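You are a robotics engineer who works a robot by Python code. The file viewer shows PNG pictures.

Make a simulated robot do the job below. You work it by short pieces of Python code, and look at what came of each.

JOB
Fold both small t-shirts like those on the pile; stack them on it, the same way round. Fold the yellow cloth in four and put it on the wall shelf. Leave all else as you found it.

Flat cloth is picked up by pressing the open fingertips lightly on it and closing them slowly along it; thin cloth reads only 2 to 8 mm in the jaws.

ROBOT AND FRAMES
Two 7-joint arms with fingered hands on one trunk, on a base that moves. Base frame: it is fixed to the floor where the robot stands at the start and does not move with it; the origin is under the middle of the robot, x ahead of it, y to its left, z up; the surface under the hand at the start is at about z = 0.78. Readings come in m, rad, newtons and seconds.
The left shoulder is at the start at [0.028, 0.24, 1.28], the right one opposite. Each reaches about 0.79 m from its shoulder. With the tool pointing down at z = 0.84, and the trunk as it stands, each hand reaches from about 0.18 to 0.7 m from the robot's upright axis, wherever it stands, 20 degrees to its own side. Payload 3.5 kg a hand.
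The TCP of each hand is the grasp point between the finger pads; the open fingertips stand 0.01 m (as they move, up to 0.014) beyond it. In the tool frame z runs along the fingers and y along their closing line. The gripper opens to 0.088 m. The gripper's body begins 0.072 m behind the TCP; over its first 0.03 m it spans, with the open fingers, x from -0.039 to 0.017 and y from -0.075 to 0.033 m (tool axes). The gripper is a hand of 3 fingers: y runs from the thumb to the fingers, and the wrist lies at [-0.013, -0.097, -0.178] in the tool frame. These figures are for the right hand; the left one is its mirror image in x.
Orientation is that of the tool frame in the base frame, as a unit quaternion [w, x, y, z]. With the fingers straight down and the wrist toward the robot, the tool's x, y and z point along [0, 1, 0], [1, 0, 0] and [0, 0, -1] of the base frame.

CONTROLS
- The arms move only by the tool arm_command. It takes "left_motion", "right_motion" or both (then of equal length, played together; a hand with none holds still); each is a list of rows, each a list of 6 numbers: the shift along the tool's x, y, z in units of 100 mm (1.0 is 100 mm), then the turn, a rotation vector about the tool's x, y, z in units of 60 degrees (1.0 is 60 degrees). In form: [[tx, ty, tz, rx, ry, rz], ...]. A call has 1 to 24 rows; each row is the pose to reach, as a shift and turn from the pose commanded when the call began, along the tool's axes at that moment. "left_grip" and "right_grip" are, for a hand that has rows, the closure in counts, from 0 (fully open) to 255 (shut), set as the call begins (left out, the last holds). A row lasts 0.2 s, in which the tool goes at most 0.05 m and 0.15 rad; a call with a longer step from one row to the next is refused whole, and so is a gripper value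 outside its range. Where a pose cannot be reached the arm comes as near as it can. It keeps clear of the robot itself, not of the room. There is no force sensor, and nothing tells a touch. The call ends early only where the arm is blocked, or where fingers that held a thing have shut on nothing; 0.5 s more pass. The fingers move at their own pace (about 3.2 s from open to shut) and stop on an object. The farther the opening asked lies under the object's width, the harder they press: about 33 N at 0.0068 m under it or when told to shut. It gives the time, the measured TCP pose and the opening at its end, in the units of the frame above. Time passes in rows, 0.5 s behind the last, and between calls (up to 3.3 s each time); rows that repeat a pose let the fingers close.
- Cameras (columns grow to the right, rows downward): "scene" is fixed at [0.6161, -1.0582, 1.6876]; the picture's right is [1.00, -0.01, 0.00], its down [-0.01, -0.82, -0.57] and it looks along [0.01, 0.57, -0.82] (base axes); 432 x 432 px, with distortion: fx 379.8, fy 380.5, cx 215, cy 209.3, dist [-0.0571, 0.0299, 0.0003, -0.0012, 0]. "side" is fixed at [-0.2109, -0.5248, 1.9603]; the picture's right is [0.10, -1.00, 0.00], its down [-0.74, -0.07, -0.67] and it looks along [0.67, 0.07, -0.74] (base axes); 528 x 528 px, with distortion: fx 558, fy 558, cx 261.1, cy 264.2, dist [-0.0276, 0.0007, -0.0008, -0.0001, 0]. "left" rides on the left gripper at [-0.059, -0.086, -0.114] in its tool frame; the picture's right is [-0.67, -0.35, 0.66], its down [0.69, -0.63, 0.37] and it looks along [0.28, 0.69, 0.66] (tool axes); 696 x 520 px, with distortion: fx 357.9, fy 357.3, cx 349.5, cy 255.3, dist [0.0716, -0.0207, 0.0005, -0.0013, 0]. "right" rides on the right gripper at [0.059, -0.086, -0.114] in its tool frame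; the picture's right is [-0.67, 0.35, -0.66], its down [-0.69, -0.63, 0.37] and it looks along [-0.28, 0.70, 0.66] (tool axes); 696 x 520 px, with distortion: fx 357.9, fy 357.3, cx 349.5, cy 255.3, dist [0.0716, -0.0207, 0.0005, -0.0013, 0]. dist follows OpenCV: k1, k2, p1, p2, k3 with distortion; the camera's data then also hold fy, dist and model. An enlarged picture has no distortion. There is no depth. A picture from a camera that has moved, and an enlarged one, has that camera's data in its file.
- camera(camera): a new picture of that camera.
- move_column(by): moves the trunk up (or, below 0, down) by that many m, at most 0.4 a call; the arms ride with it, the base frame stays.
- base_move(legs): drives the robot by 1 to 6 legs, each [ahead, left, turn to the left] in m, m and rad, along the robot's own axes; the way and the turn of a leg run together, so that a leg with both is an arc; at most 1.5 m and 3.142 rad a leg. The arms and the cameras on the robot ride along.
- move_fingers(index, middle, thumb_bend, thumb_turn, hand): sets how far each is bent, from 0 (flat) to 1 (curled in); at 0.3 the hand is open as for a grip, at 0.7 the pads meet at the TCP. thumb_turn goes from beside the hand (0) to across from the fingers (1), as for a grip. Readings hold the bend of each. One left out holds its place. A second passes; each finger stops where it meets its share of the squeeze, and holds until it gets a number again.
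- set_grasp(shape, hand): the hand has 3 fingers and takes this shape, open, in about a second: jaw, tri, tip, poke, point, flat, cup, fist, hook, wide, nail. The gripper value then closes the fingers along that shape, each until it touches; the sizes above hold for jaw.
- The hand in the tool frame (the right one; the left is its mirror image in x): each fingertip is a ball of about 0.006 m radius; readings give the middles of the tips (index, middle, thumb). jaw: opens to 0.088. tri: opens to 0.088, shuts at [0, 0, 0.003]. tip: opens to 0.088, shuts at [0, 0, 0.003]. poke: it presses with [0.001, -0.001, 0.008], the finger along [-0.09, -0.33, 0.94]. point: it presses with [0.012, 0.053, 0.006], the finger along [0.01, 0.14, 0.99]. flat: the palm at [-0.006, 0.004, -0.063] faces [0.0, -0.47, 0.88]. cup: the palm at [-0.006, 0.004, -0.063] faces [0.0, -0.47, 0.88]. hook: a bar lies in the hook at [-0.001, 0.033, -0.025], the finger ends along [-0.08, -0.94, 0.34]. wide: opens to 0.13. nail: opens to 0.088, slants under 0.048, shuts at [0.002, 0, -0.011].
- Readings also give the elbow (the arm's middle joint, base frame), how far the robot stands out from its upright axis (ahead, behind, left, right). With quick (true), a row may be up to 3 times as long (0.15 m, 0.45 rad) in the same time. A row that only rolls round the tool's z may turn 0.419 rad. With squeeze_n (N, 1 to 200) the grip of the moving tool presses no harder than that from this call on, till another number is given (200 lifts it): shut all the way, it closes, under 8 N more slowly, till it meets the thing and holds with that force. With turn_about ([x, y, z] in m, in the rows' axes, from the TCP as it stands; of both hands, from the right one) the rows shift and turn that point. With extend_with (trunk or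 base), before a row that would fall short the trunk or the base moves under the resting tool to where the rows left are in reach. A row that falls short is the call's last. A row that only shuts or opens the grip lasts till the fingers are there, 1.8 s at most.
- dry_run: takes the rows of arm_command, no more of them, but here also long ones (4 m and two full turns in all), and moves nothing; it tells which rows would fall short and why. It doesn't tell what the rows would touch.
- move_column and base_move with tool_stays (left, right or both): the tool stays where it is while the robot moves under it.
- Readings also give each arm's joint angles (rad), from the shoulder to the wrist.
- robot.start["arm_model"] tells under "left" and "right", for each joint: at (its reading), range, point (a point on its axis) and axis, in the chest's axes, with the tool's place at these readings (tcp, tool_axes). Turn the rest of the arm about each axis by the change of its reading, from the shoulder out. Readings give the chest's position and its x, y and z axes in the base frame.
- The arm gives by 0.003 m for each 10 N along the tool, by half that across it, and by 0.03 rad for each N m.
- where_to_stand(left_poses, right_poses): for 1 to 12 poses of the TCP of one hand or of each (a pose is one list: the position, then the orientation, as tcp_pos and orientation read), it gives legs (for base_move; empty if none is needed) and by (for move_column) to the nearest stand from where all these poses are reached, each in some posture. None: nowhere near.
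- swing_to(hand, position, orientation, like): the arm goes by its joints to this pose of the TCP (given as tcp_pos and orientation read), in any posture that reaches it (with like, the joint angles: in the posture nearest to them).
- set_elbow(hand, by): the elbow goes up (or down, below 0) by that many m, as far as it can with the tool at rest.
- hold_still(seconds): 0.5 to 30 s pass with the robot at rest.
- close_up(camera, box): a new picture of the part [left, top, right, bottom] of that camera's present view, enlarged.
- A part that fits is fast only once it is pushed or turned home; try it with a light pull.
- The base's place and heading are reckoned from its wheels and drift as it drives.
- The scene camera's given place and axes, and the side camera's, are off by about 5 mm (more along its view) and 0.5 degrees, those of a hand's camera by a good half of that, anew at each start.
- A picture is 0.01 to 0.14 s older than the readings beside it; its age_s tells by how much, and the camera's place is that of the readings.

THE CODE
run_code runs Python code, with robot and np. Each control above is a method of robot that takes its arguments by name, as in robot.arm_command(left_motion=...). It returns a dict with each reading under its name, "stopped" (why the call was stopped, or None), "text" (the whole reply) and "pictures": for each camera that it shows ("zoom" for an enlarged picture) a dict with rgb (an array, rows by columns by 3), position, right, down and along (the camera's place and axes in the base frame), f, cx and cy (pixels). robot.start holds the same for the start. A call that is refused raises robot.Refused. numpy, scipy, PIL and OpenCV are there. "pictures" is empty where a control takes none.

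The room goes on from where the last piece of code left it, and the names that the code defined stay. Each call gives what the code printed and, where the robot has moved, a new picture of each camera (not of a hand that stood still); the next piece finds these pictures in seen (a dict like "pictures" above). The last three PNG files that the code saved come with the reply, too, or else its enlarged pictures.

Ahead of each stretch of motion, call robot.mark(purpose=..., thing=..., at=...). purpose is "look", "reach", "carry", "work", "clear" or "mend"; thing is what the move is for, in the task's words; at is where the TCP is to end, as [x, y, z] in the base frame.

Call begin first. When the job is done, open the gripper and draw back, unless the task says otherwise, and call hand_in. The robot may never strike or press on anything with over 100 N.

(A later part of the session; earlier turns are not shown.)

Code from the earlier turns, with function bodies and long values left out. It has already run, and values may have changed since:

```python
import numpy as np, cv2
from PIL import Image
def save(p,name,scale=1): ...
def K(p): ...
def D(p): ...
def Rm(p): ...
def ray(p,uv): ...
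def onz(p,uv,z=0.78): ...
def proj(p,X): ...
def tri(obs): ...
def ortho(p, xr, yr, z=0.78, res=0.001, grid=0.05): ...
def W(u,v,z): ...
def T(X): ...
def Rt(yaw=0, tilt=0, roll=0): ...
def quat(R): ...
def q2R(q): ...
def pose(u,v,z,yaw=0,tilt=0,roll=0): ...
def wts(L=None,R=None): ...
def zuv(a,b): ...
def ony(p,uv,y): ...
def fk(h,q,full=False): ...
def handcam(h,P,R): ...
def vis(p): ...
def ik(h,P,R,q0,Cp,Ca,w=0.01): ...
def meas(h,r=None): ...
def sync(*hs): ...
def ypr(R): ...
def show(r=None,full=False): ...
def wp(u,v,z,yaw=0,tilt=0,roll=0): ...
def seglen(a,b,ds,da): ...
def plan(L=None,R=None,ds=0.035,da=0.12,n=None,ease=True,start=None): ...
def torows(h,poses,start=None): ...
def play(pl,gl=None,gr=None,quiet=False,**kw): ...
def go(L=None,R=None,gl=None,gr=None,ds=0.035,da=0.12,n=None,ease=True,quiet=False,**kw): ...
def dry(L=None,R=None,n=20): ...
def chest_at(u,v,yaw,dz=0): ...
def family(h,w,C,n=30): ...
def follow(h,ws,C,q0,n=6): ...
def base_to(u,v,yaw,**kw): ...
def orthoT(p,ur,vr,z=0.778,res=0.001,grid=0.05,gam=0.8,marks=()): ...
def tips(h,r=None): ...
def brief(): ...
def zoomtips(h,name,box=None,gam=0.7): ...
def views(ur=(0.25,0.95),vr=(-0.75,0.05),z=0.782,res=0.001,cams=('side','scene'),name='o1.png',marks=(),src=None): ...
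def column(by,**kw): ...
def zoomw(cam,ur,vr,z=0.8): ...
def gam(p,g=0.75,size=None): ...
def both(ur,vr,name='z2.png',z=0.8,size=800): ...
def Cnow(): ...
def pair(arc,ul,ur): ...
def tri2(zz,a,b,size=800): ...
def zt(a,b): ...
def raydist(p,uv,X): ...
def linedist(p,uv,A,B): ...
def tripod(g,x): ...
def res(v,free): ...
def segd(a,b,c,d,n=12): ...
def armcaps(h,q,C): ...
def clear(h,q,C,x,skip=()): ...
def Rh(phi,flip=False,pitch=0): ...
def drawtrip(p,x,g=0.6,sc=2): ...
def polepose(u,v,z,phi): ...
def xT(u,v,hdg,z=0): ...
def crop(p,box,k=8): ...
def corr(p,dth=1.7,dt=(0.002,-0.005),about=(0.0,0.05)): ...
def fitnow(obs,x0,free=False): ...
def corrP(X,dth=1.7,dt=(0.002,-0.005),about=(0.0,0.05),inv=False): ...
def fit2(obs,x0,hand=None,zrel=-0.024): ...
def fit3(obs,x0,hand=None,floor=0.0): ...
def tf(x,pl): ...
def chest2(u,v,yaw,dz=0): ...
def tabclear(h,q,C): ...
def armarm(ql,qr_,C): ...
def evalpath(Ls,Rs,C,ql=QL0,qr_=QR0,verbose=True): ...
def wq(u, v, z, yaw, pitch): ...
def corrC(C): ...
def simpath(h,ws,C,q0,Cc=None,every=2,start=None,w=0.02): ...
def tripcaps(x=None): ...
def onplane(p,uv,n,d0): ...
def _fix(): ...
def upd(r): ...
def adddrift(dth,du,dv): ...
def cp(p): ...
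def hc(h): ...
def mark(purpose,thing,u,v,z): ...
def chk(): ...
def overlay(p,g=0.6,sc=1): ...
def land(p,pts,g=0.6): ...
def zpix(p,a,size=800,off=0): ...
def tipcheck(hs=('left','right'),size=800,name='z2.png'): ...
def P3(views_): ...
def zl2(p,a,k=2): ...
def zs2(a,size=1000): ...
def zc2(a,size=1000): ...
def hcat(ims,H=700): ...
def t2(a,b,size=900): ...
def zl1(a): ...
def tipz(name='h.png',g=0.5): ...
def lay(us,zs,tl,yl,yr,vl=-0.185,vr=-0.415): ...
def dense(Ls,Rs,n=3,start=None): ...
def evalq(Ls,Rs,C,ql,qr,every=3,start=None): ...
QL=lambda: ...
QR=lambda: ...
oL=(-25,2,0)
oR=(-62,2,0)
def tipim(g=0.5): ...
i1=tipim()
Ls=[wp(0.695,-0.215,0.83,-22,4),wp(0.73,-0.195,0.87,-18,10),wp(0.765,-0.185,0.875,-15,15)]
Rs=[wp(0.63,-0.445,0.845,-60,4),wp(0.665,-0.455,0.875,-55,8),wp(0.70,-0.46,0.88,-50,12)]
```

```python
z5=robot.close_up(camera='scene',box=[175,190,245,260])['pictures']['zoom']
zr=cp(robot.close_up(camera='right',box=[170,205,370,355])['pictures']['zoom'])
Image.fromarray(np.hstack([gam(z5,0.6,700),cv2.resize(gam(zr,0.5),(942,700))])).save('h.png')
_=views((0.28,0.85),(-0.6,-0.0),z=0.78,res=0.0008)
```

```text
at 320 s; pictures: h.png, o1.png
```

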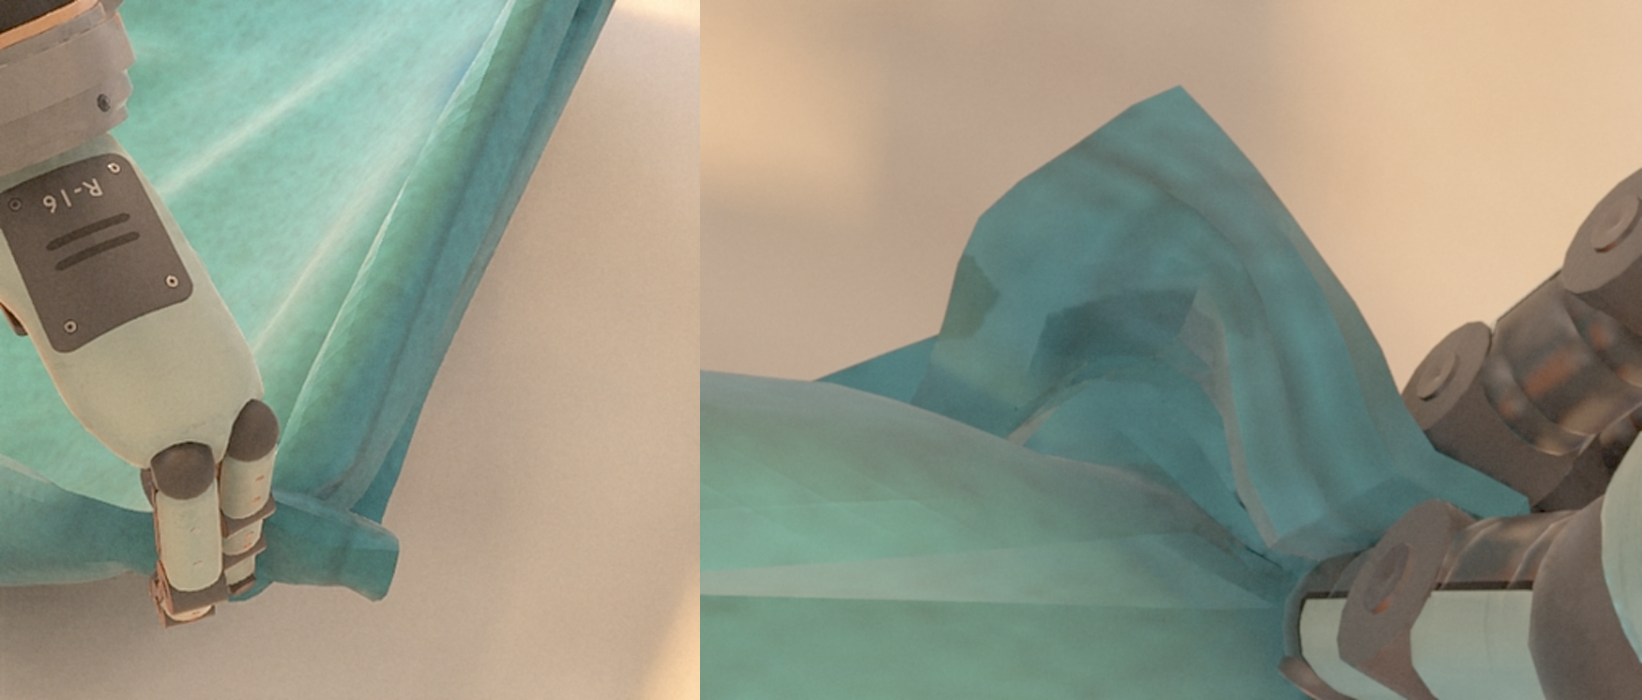

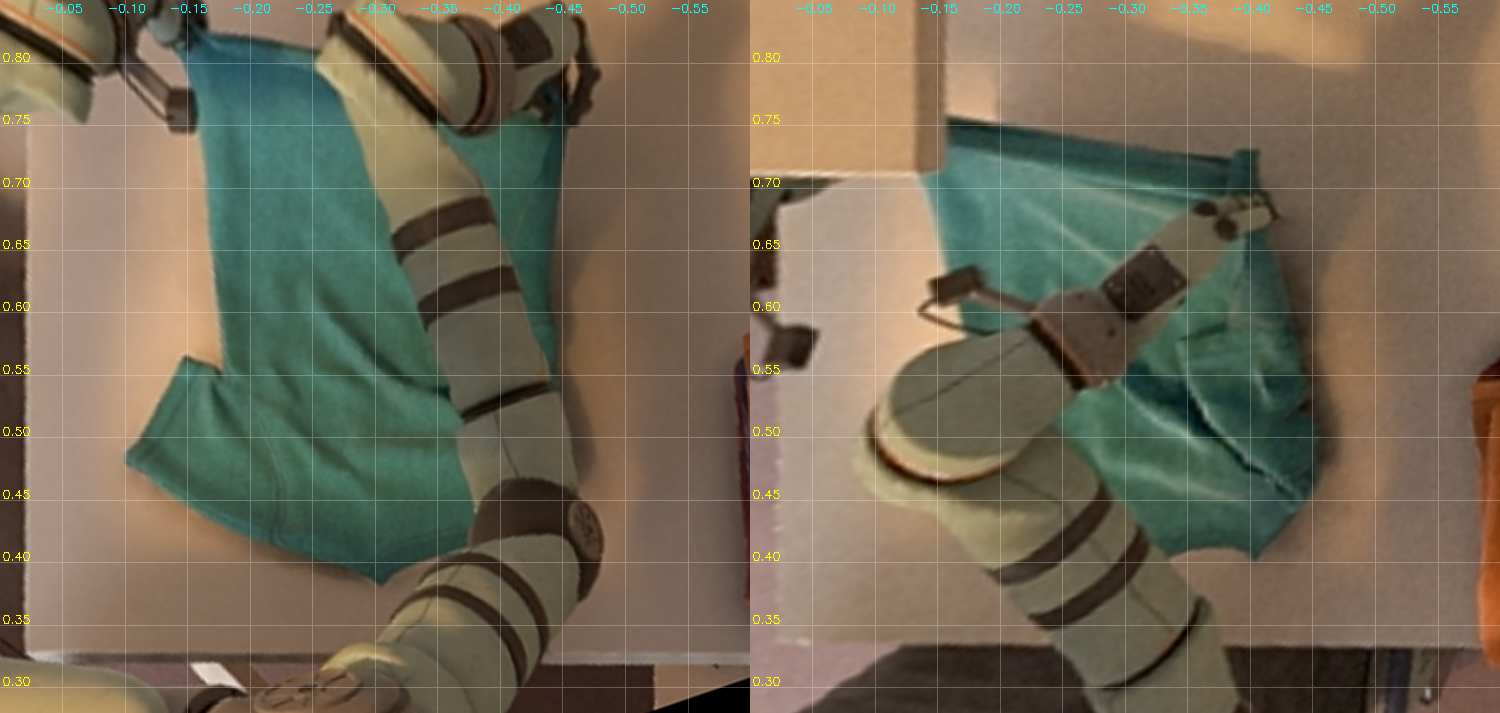

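```python
Ls=[wp(0.772,-0.192,0.84,-15,14),wp(0.770,-0.195,0.797,-15,12)]
Rs=[wp(0.708,-0.467,0.845,-52,10),wp(0.703,-0.470,0.806,-55,6)]
mark('work','green t-shirt',0.703,-0.47,0.806)
r=go(Ls,Rs,ds=0.02,quiet=True)
mark('clear','green t-shirt',0.66,-0.46,0.89)
r=go(R=[wp(0.706,-0.478,0.81,-55,6)],gr=120,n=6,quiet=True)
r=go(R=[wp(0.70,-0.485,0.85,-52,6),wp(0.64,-0.47,0.89,-30,6)],ds=0.03); chk()
zz=both((0.33,0.8),(-0.55,-0.08),z=0.80,size=900)
```

```text
t 324.4 stopped: None
  left uvz [ 0.7703 -0.1955  0.7971] ypr [-15.   12.2  -0.1] w 0.0 cmd-meas [-0.0003  0.0005 -0.0001] elbow [0.46 0.03 1.1 ] q [1.6, 0.19, -1.98, 0.74, 1.07, -0.58, 1.62]
  right uvz [ 0.6392 -0.4699  0.8903] ypr [-30.2   6.5  -0.1] w 0.0461 cmd-meas [ 0.0008 -0.0001 -0.0003] elbow [ 0.29 -0.5   0.93] q [0.66, 0.53, -0.17, 1.77, 0.74, -1.95, 1.39]
  base [ 0.077 -0.118] -5.1 chest [ 0.098 -0.123  1.145] out [0.72, 0.26, 0.3, 0.44] trunk [-0.222, 0.232]
trip R (np.float64(0.183), 'upper5') L (np.float64(0.606), 'upper5') tab 0.086 0.068 aa (np.float64(0.14069665330175013), 'cam/cam')
at 324 s; pictures: scene, right, left, side, z2.png
```

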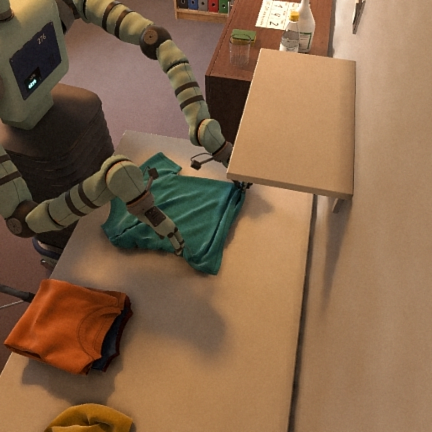

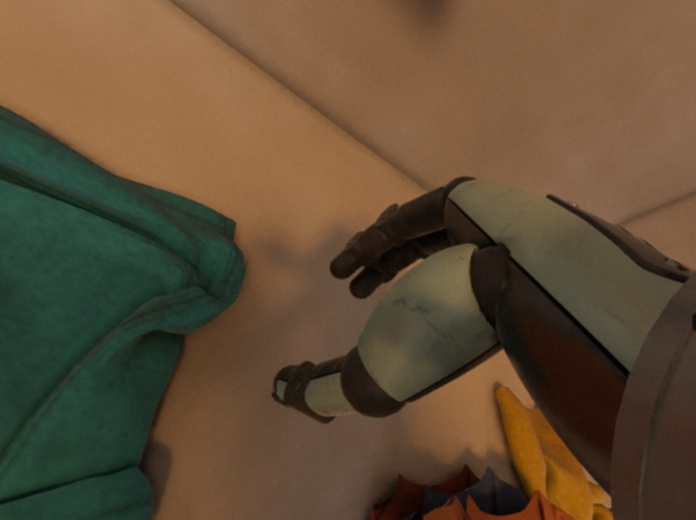

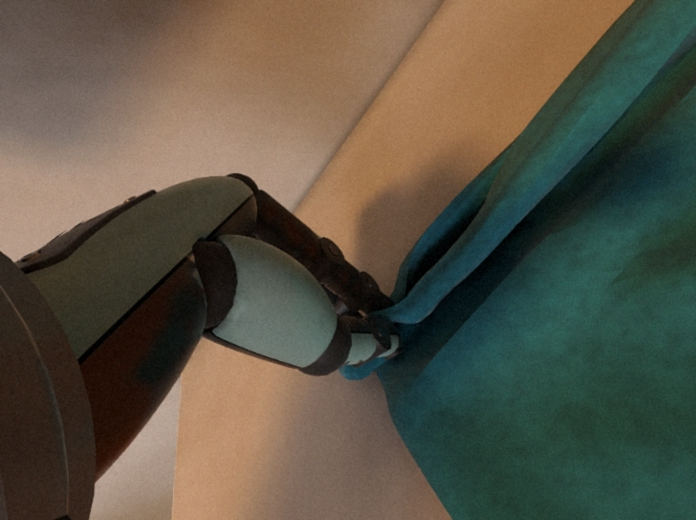

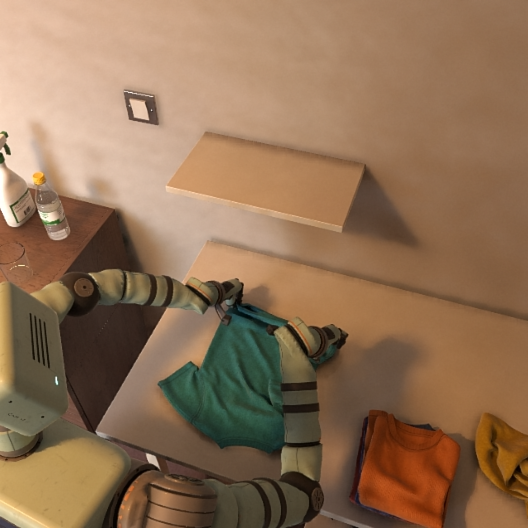

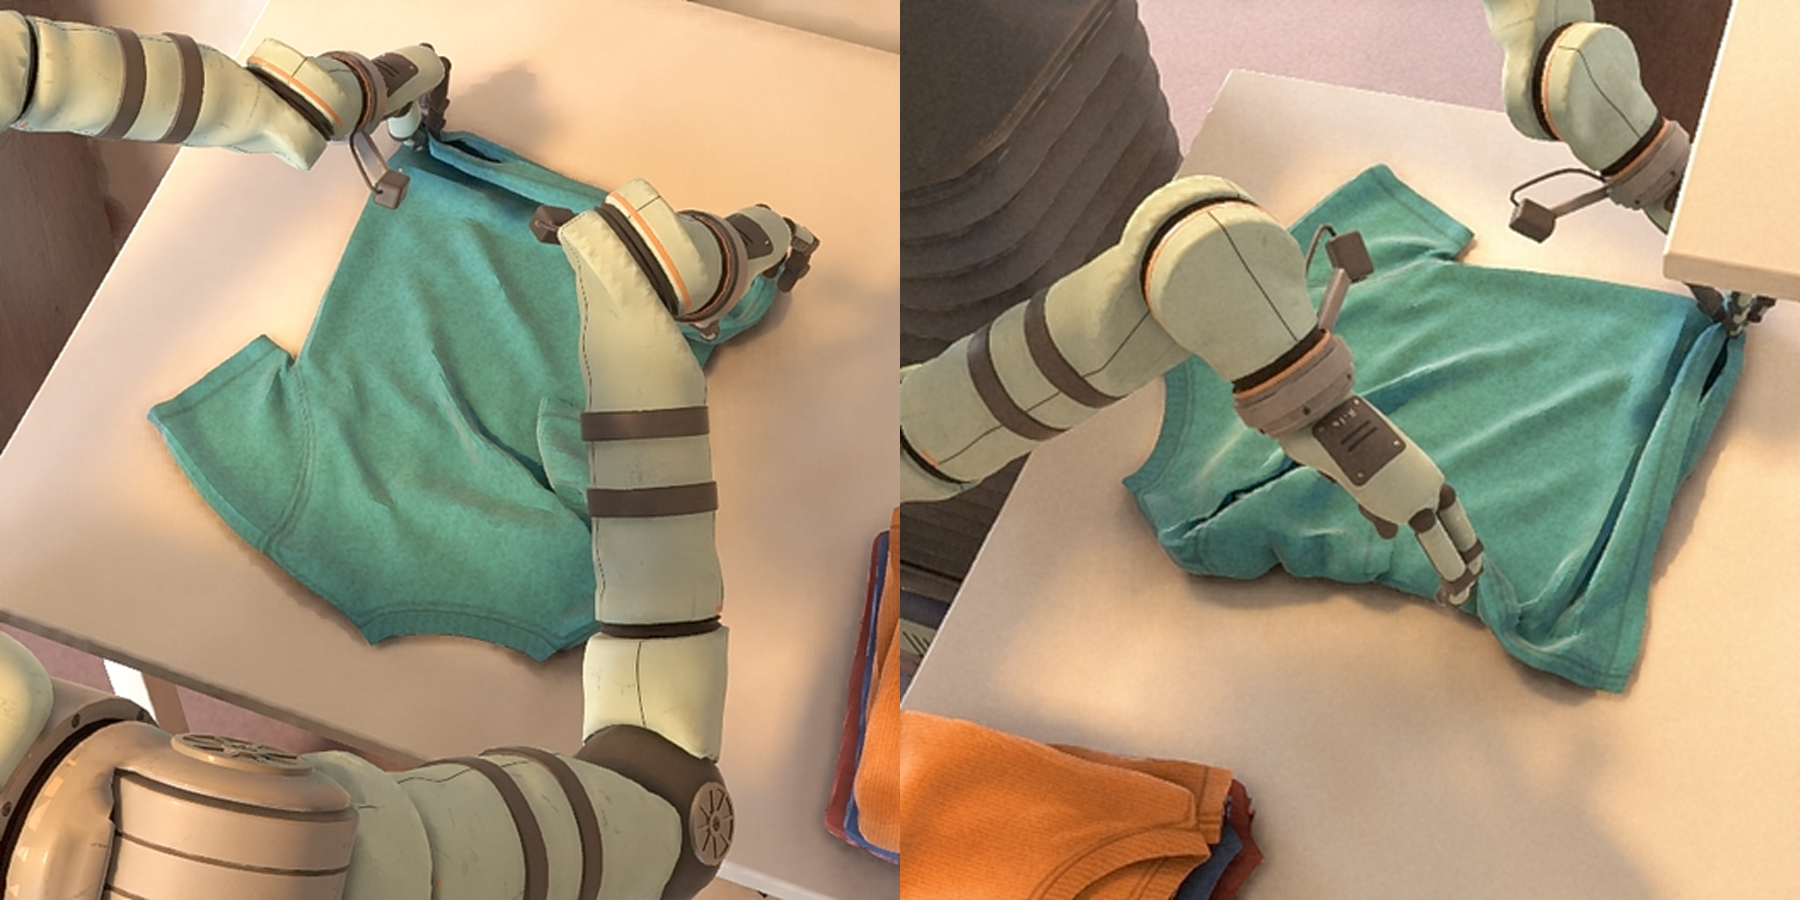

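```python
mark('reach','green t-shirt',0.545,-0.43,0.87)
r=go(R=[wp(0.545,-0.43,0.875,5,4)],gr=140); chk()
PR=hc('right'); PL=hc('left')
zc=robot.close_up(camera='scene',box=[100,170,220,290])['pictures']['zoom']
Image.fromarray(np.hstack([cv2.resize(gam(PR,0.55),(1205,900)),gam(zc,0.7,900)])).save('h.png')
```

```text
t 326.1 stopped: None
  left uvz [ 0.7701 -0.1955  0.7972] ypr [-15.   12.2  -0.1] w 0.0 cmd-meas [-0.0001  0.0005 -0.0002] elbow [0.46 0.03 1.1 ] q [1.6, 0.19, -1.98, 0.74, 1.07, -0.58, 1.62]
  right uvz [ 0.5444 -0.4298  0.8752] ypr [ 5.   4.3 -0.3] w 0.0396 cmd-meas [ 0.0006 -0.0002 -0.0002] elbow [ 0.2  -0.56  0.92] q [0.37, 0.72, -0.12, 2.12, 1.1, -1.71, 0.9]
  base [ 0.077 -0.118] -5.1 chest [ 0.098 -0.123  1.145] out [0.72, 0.26, 0.3, 0.5] trunk [-0.222, 0.232]
trip R (np.float64(0.162), 'upper0') L (np.float64(0.606), 'upper5') tab 0.086 0.083 aa (np.float64(0.16675277952430378), 'cam/fing')
at 326 s; pictures: scene, right, side
```

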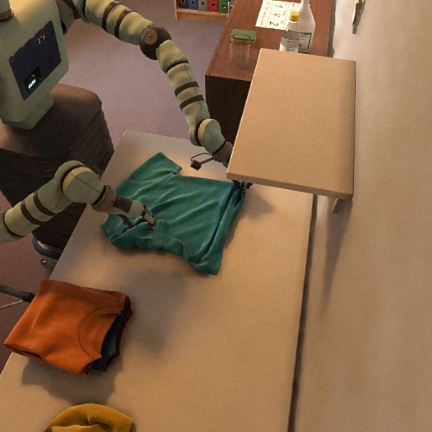

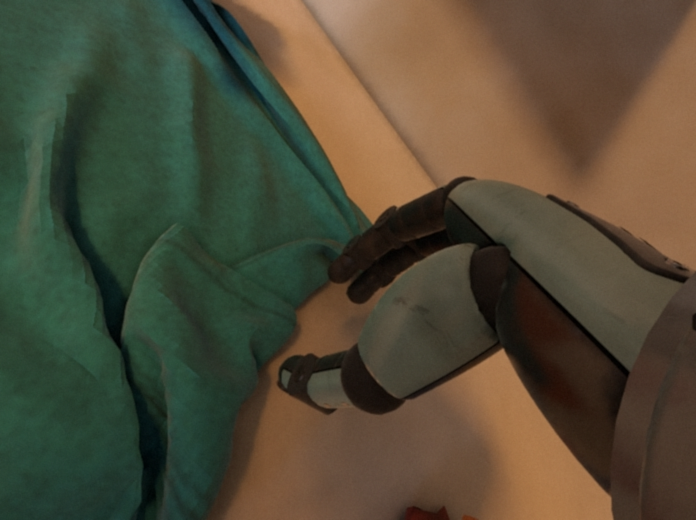

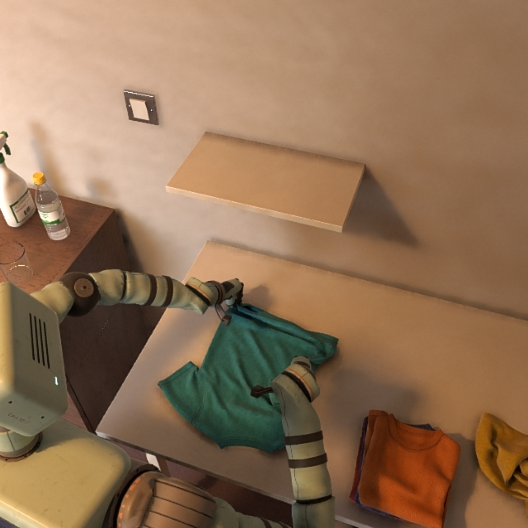

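```python
zr=cp(robot.close_up(camera='right',box=[90,200,350,395])['pictures']['zoom'])
zc=robot.close_up(camera='scene',box=[135,205,195,265])['pictures']['zoom']
Image.fromarray(np.hstack([cv2.resize(gam(zr,0.55),(1044,775)),gam(zc,0.7,775)])).save('h.png')
src={'r':PR,'scene':robot.camera(camera='scene')['pictures']['scene']}
_=views((0.36,0.82),(-0.55,-0.2),z=0.795,res=0.0006,cams=('r','scene'),src=src)
```

```text
at 326 s; pictures: h.png, o1.png
```

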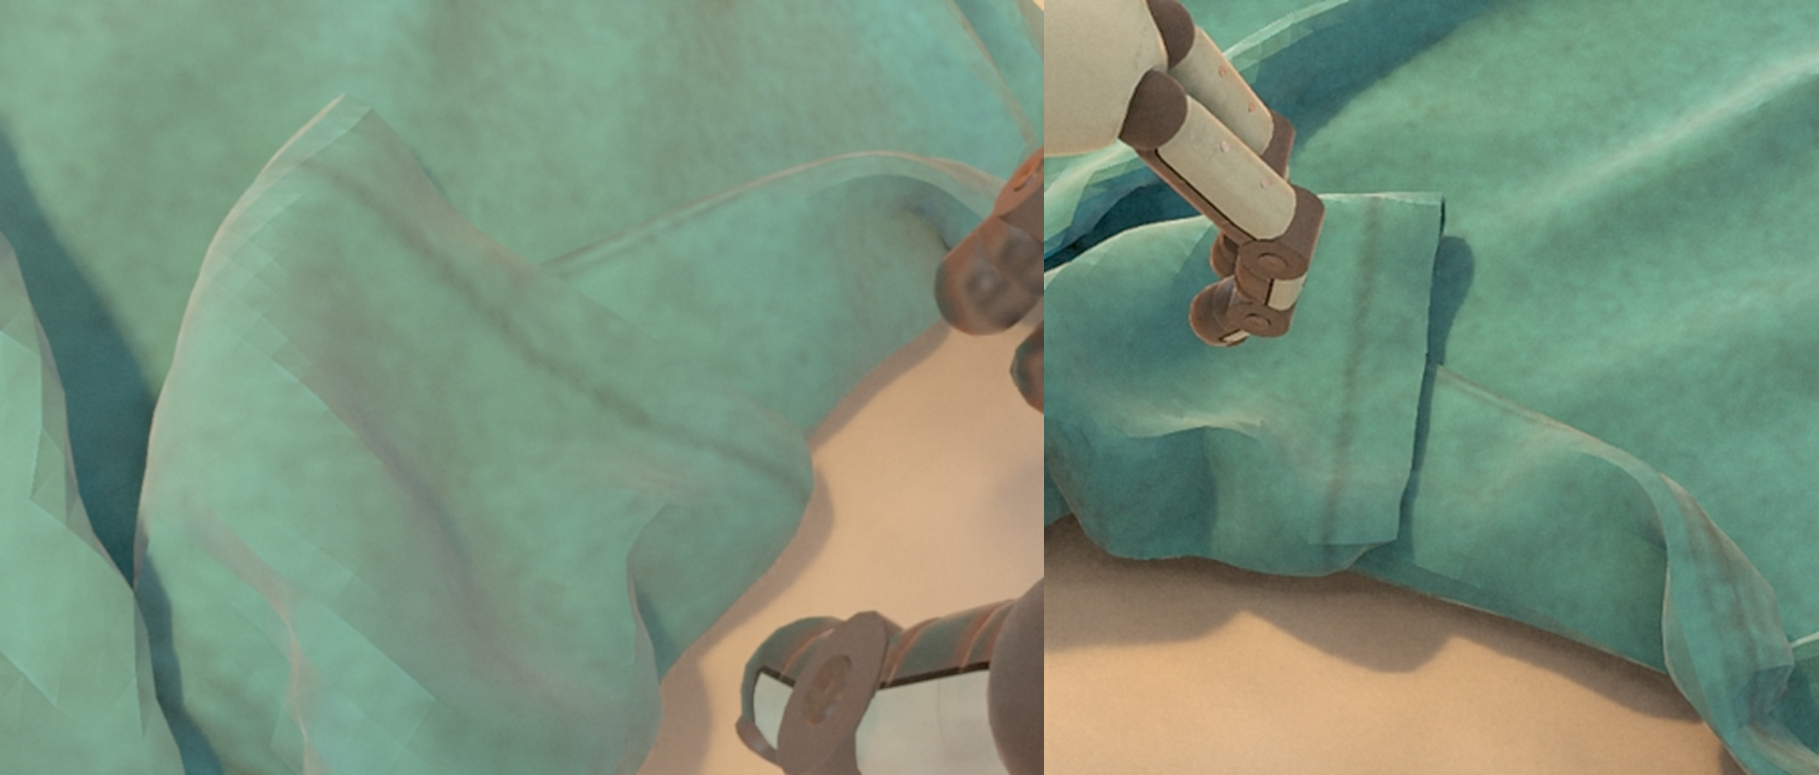

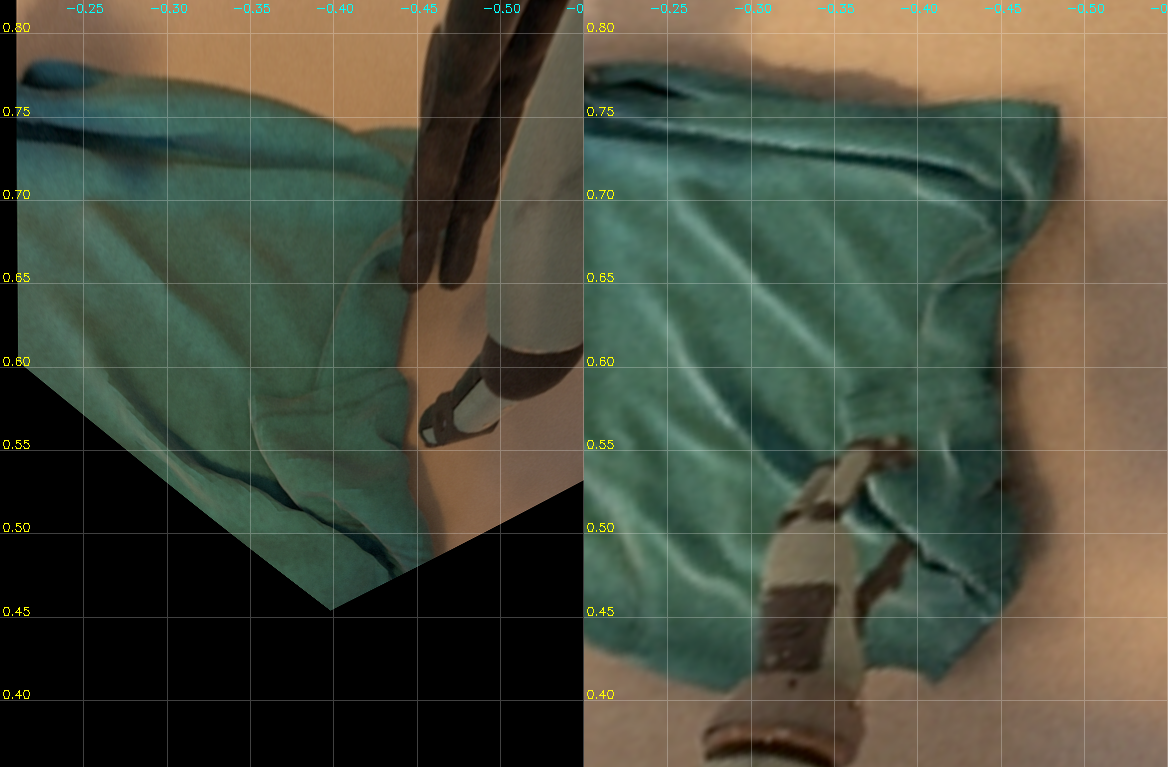

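```python
print(P3([zl2(zr,(343,95),1.5),(zc,zpix(zc,(1442,193),775,1044))]),P3([zl2(zr,(545,265),1.5),(zc,zpix(zc,(1432,365),775,1044))]),P3([zl2(zr,(668,505),1.5),(zc,zpix(zc,(1215,430),775,1044))]))
oR=(5,0,0)
mark('reach','green t-shirt',0.579,-0.372,0.80)
r=go(R=[wp(0.577,-0.376,0.84,*oR),wp(0.579,-0.372,0.80,*oR)],ds=0.025); chk(); brief()
_=zoomtips('right','h.png',box=[186,200,466,420],gam=0.5)
```

```text
(array([ 0.582, -0.35 ,  0.793]), array([0.0014, 0.0014])) (array([ 0.591, -0.389,  0.786]), array([0.0017, 0.0017])) (array([ 0.559, -0.425,  0.809]), array([0.0033, 0.0033]))
t 327.7 stopped: None
  left uvz [ 0.7701 -0.1956  0.7973] ypr [-15.   12.2  -0.1] w 0.0 cmd-meas [-0.0001  0.0006 -0.0003] elbow [0.46 0.03 1.1 ] q [1.6, 0.19, -1.98, 0.74, 1.07, -0.58, 1.62]
  right uvz [ 0.578  -0.3719  0.8001] ypr [4.9 0.2 0. ] w 0.0396 cmd-meas [ 0.001  -0.0001 -0.0001] elbow [ 0.23 -0.51  0.9 ] q [0.46, 0.55, -0.33, 1.88, 0.87, -1.59, 0.88]
  base [ 0.077 -0.118] -5.1 chest [ 0.098 -0.123  1.145] out [0.72, 0.26, 0.3, 0.45] trunk [-0.222, 0.232]
trip R (np.float64(0.18), 'upper5') L (np.float64(0.606), 'upper5') tab 0.086 0.079 aa (np.float64(0.09348080648860689), 'cam/palm')
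l z 0.7973 d 0.0003 w 0.0000 tips [[0.0005, 0.0034], [0.0002, 0.0043], [-0.0115, 0.0023]] | r z 0.8001 d 0.0001 w 0.0396 tips [[0.0261, 0.0035], [0.025, 0.003], [-0.0257, 0.0018]]
at 328 s; pictures: scene, right, side, h.png
```

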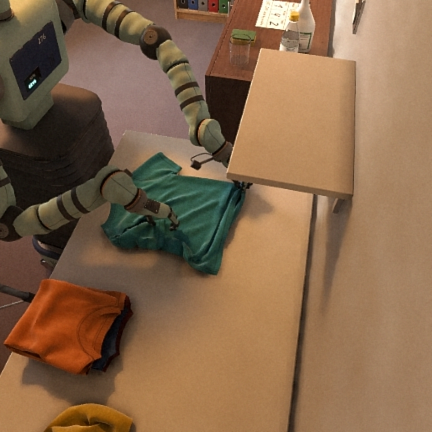

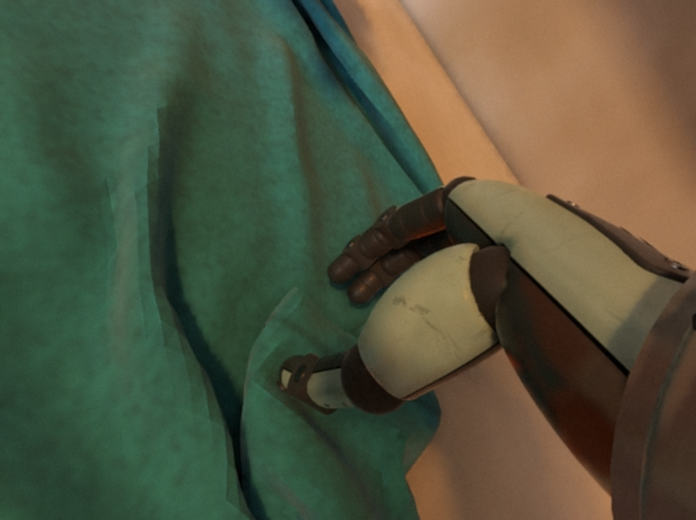

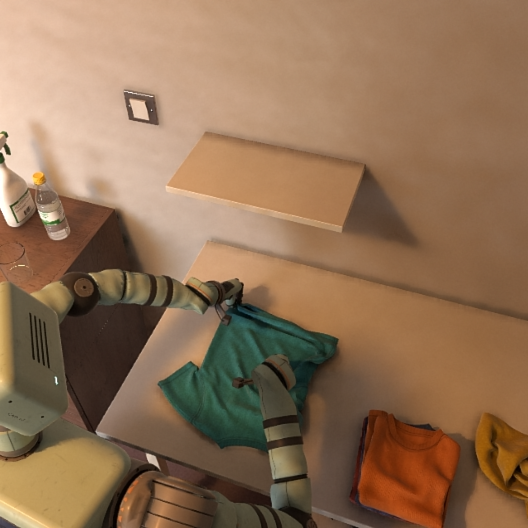

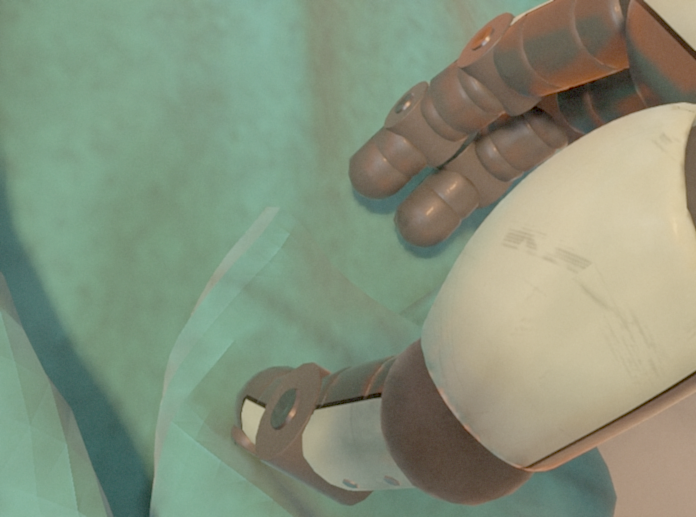

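```python
r=go(R=[wp(0.578,-0.372,0.7965,*oR)],n=1,quiet=True)
r=go(R=[wp(0.570,-0.373,0.7965,*oR)],gr=255,n=7,quiet=True); brief()
i1=zoomtips('right',None,box=[186,200,466,420],gam=0.5)
mark('work','green t-shirt',0.55,-0.43,0.87)
r=go(R=[wp(0.563,-0.385,0.83,0,2),wp(0.55,-0.43,0.87,-15,4)],ds=0.022); chk(); brief()
Image.fromarray(np.hstack([i1,zoomtips('right',None,box=[146,200,466,451],gam=0.5)[:517]])).save('h.png')
zz=both((0.33,0.8),(-0.55,-0.08),z=0.80,size=900)
```

```text
l z 0.7972 d 0.0002 w 0.0000 tips [[0.0005, 0.0034], [0.0002, 0.0043], [-0.0115, 0.0023]] | r z 0.7966 d 0.0001 w 0.0000 tips [[-0.0005, 0.0037], [0.0033, 0.0027], [-0.0072, 0.0027]]
t 334.1 stopped: None
  left uvz [ 0.7701 -0.1955  0.7972] ypr [-15.   12.2  -0.1] w 0.0 cmd-meas [-0.0001  0.0005 -0.0002] elbow [0.46 0.03 1.1 ] q [1.6, 0.19, -1.98, 0.74, 1.07, -0.58, 1.62]
  right uvz [ 0.5492 -0.4298  0.87  ] ypr [-14.9   4.2  -0.2] w 0.0 cmd-meas [ 0.0008 -0.0002  0.    ] elbow [ 0.21 -0.52  0.9 ] q [0.4, 0.56, -0.15, 2.13, 0.89, -1.97, 1.27]
  base [ 0.077 -0.118] -5.1 chest [ 0.098 -0.123  1.145] out [0.72, 0.26, 0.3, 0.46] trunk [-0.222, 0.232]
trip R (np.float64(0.179), 'upper5') L (np.float64(0.606), 'upper5') tab 0.086 0.088 aa (np.float64(0.16381699931921775), 'cam/fing')
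l z 0.7972 d 0.0002 w 0.0000 tips [[0.0005, 0.0034], [0.0002, 0.0043], [-0.0115, 0.0023]] | r z 0.8700 d 0.0000 w 0.0000 tips [[-0.0005, 0.0037], [0.0033, 0.0027], [-0.0057, 0.0026]]
at 334 s; pictures: scene, right, side, h.png, z2.png
```

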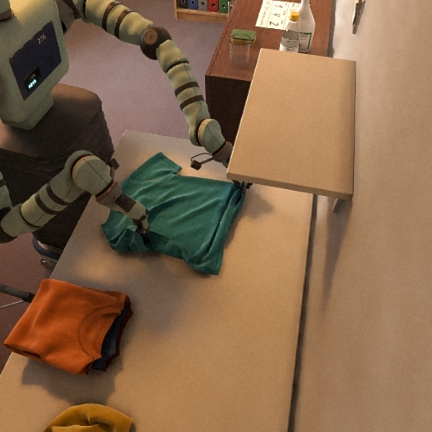

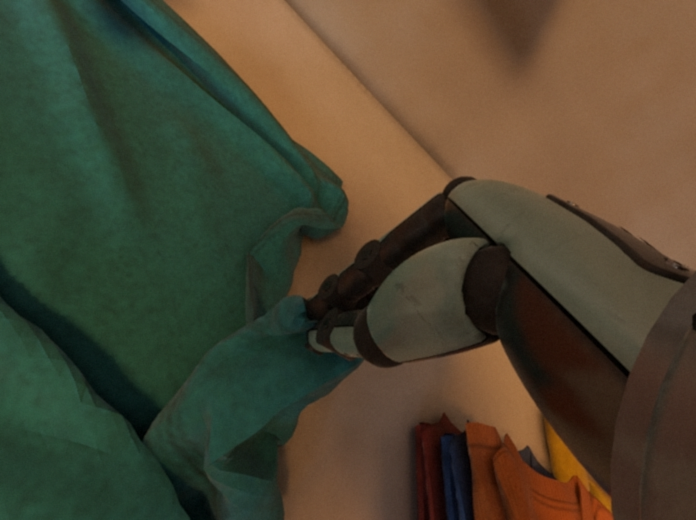

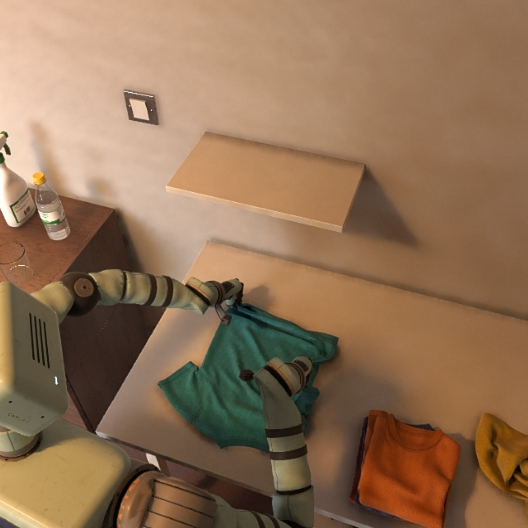

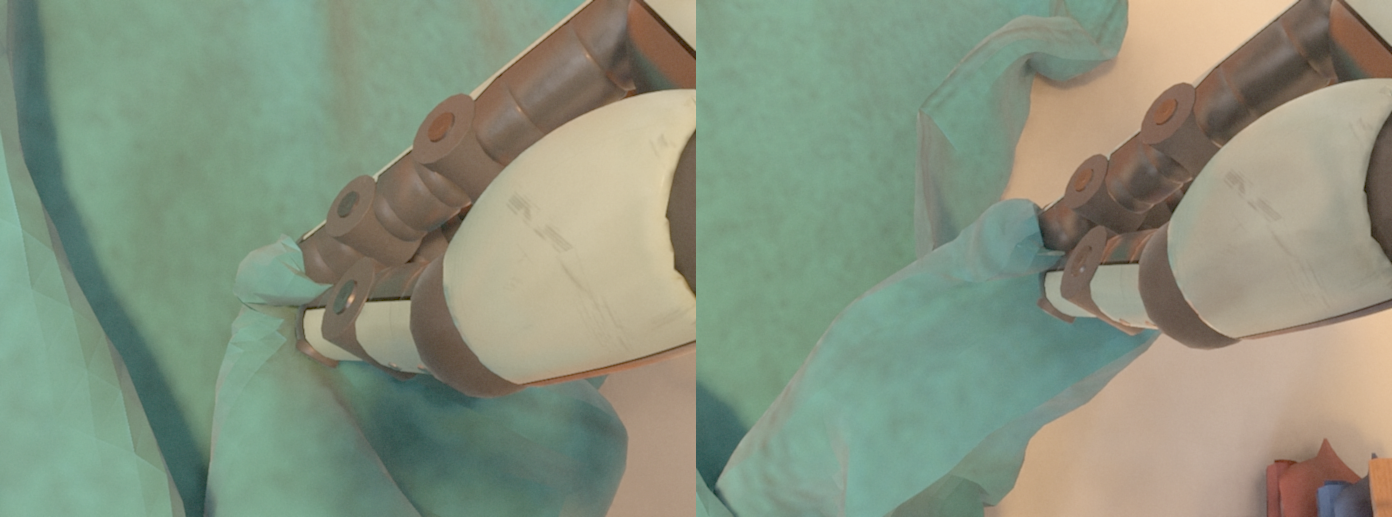

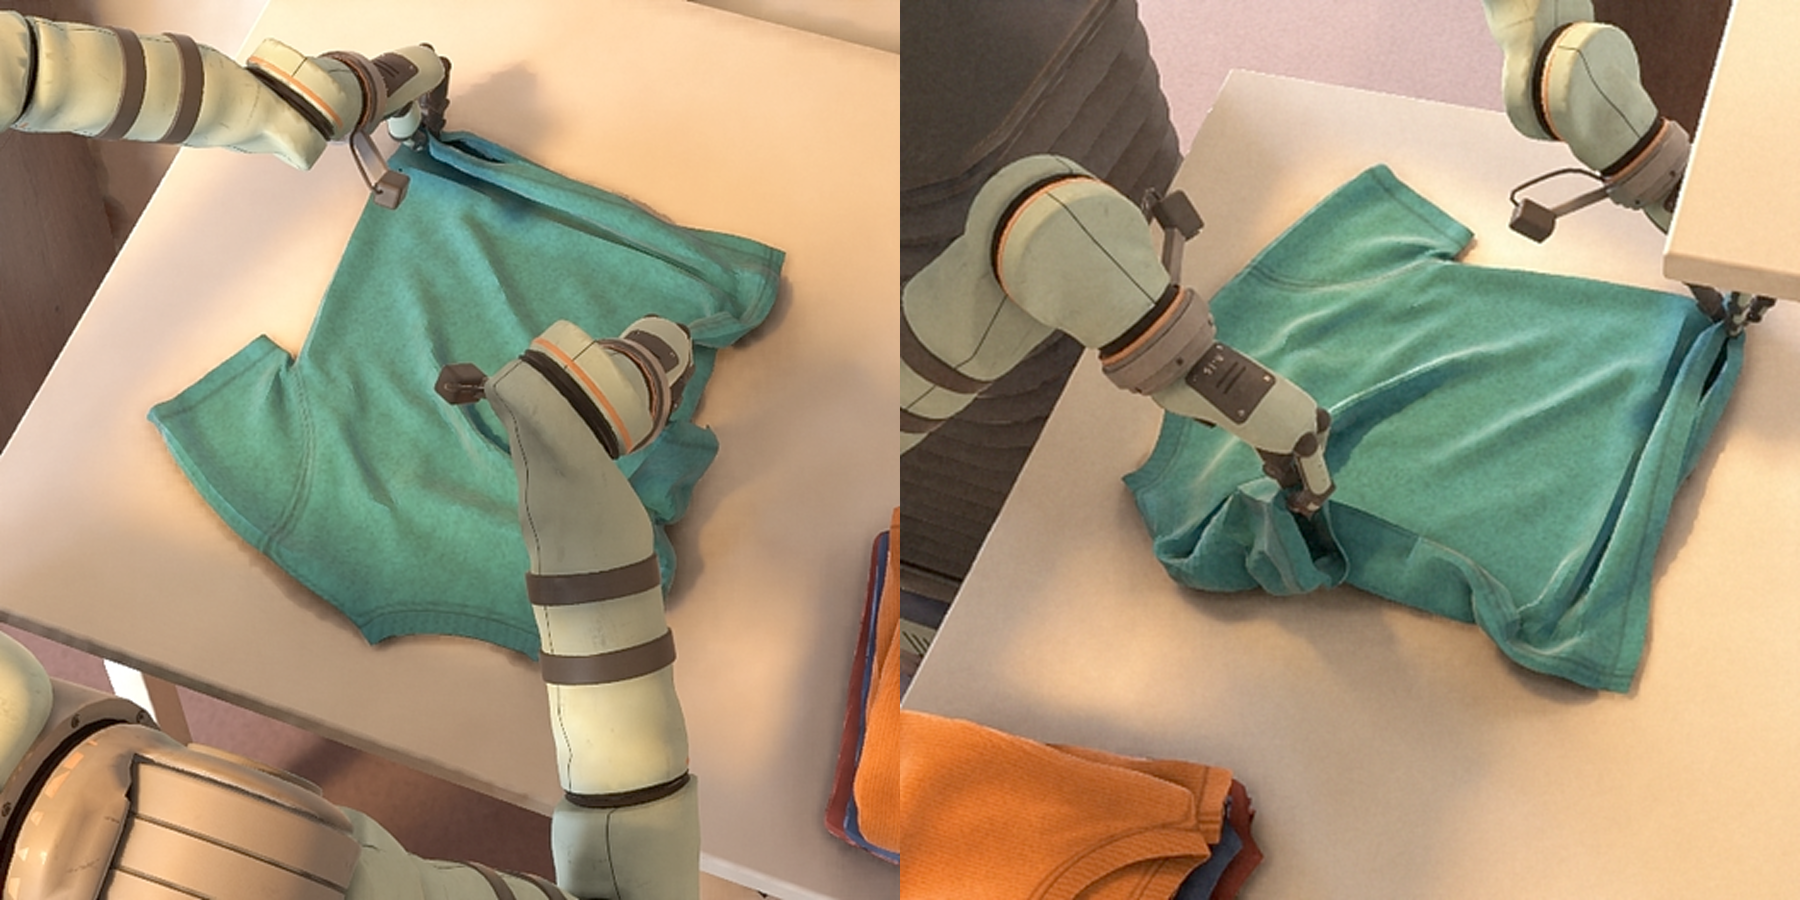

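```python
Rs=[wp(0.565,-0.50,0.875,-35,4),wp(0.595,-0.555,0.84,-50,4)]
mark('work','green t-shirt',0.595,-0.555,0.84)
r=go(R=Rs,ds=0.022); chk()
zz=both((0.33,0.8),(-0.58,-0.08),z=0.80,size=900)
```

```text
t 336.4 stopped: None
  left uvz [ 0.7702 -0.1957  0.797 ] ypr [-15.   12.2  -0.1] w 0.0 cmd-meas [-0.0002  0.0007  0.    ] elbow [0.46 0.03 1.1 ] q [1.6, 0.19, -1.98, 0.74, 1.07, -0.58, 1.62]
  right uvz [ 0.5944 -0.5552  0.8403] ypr [-49.8   4.   -0.3] w 0.0 cmd-meas [ 0.0006  0.0002 -0.0003] elbow [ 0.25 -0.52  0.91] q [0.51, 0.55, -0.05, 1.73, 0.65, -1.98, 1.57]
  base [ 0.077 -0.118] -5.1 chest [ 0.098 -0.123  1.145] out [0.72, 0.26, 0.3, 0.45] trunk [-0.222, 0.232]
trip R (np.float64(0.181), 'upper5') L (np.float64(0.606), 'upper5') tab 0.087 0.061 aa (np.float64(0.18849592170786716), 'cam/cam')
at 337 s; pictures: scene, right, side, z2.png
```

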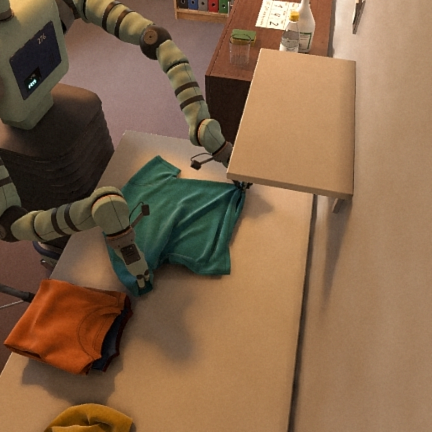

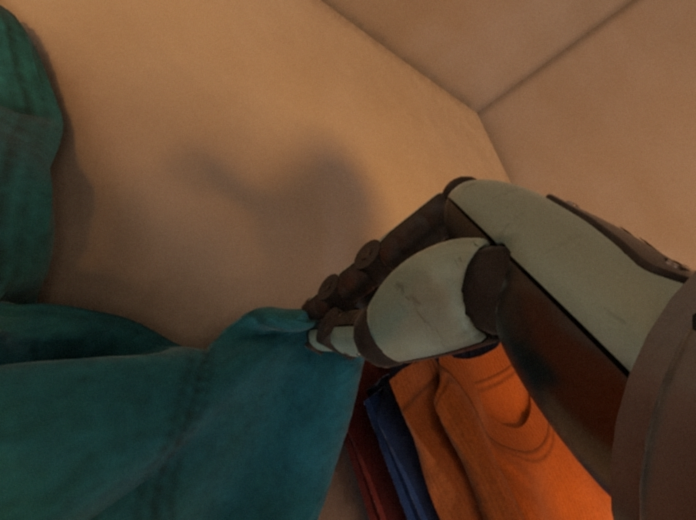

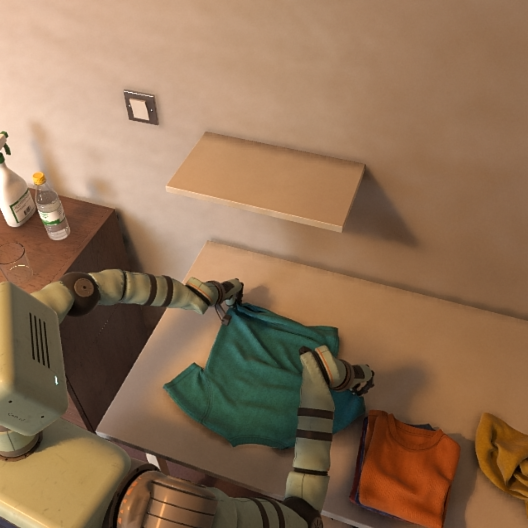

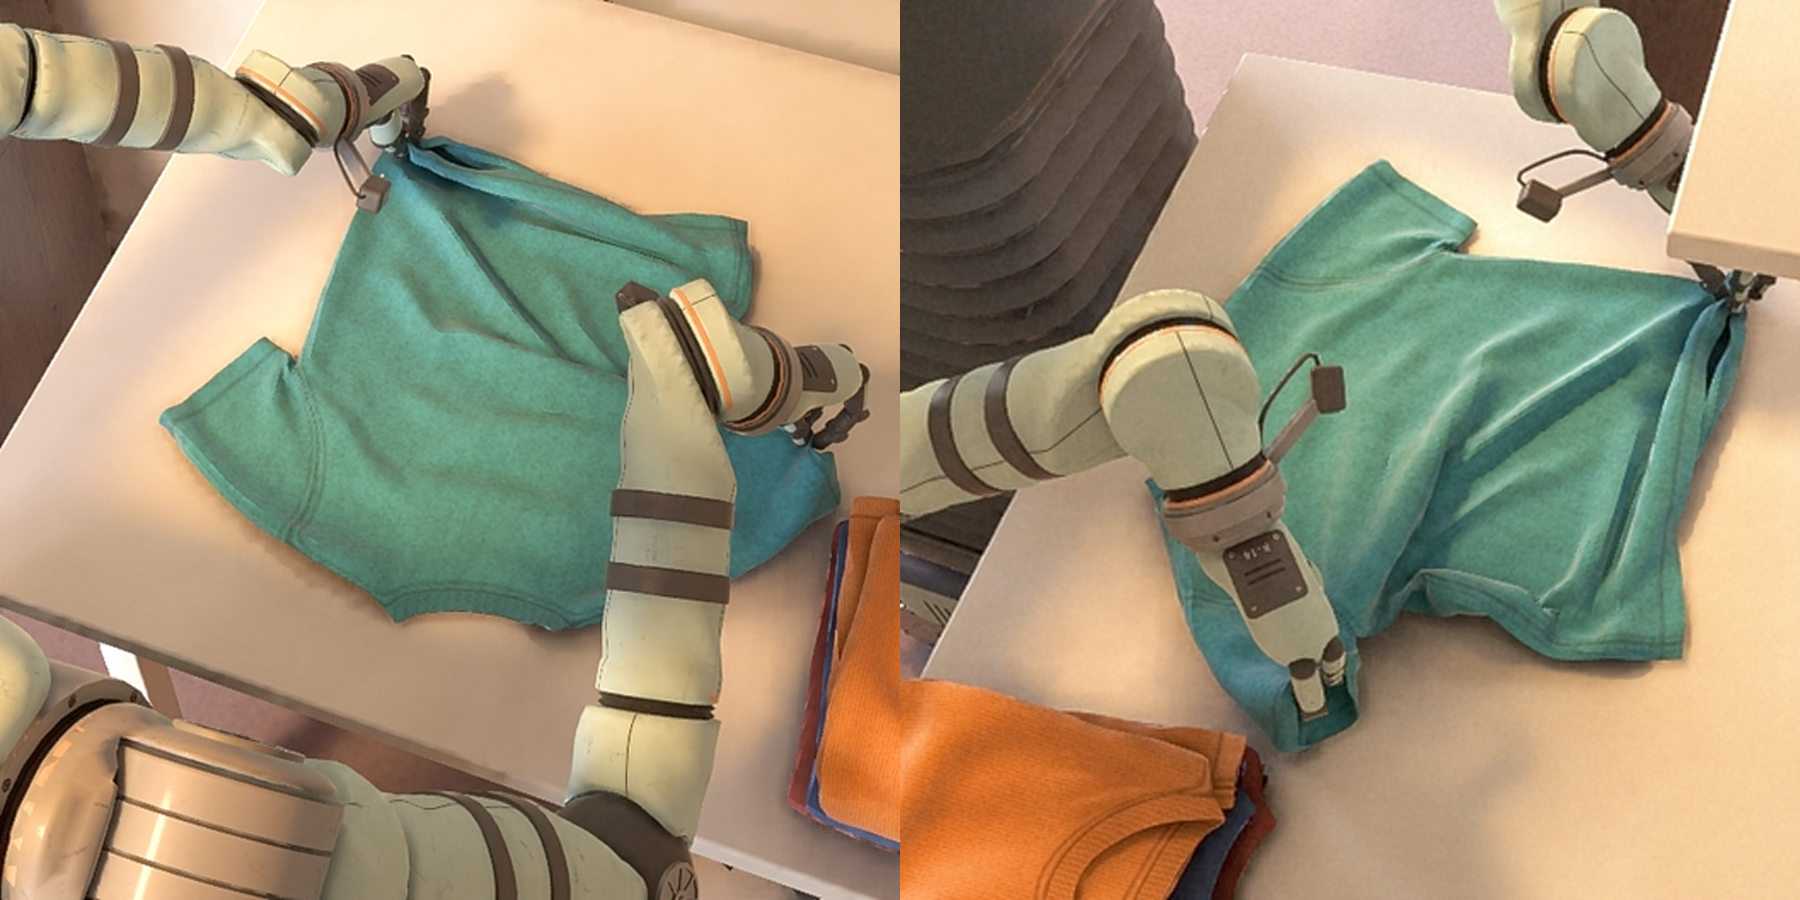

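```python
_=views((0.30,0.88),(-0.62,-0.04),z=0.779,res=0.0007,src=zz)
def tz(a,z=0.779,c='side',size=900): return T(onz(zz[c],zpix(zz[c],a,size,off=0 if c=='side' else size),z))[:2].round(3)
for nm,a in [('neckL',(397,623)),('neckR',(555,631)),('shL',(283,540)),('cuffLtop',(160,415)),('cuffLlow',(266,338)),('pitL',(299,357)),('hemR',(747,222)),('hemL',(378,155))]: print(nm,tz(a))
```

```text
neckL [ 0.395 -0.33 ]
neckR [ 0.424 -0.43 ]
shL [ 0.425 -0.236]
cuffLtop [ 0.484 -0.115]
cuffLlow [ 0.568 -0.161]
pitL [ 0.561 -0.19 ]
hemR [ 0.785 -0.47 ]
hemL [ 0.753 -0.177]
at 337 s; pictures: o1.png
```

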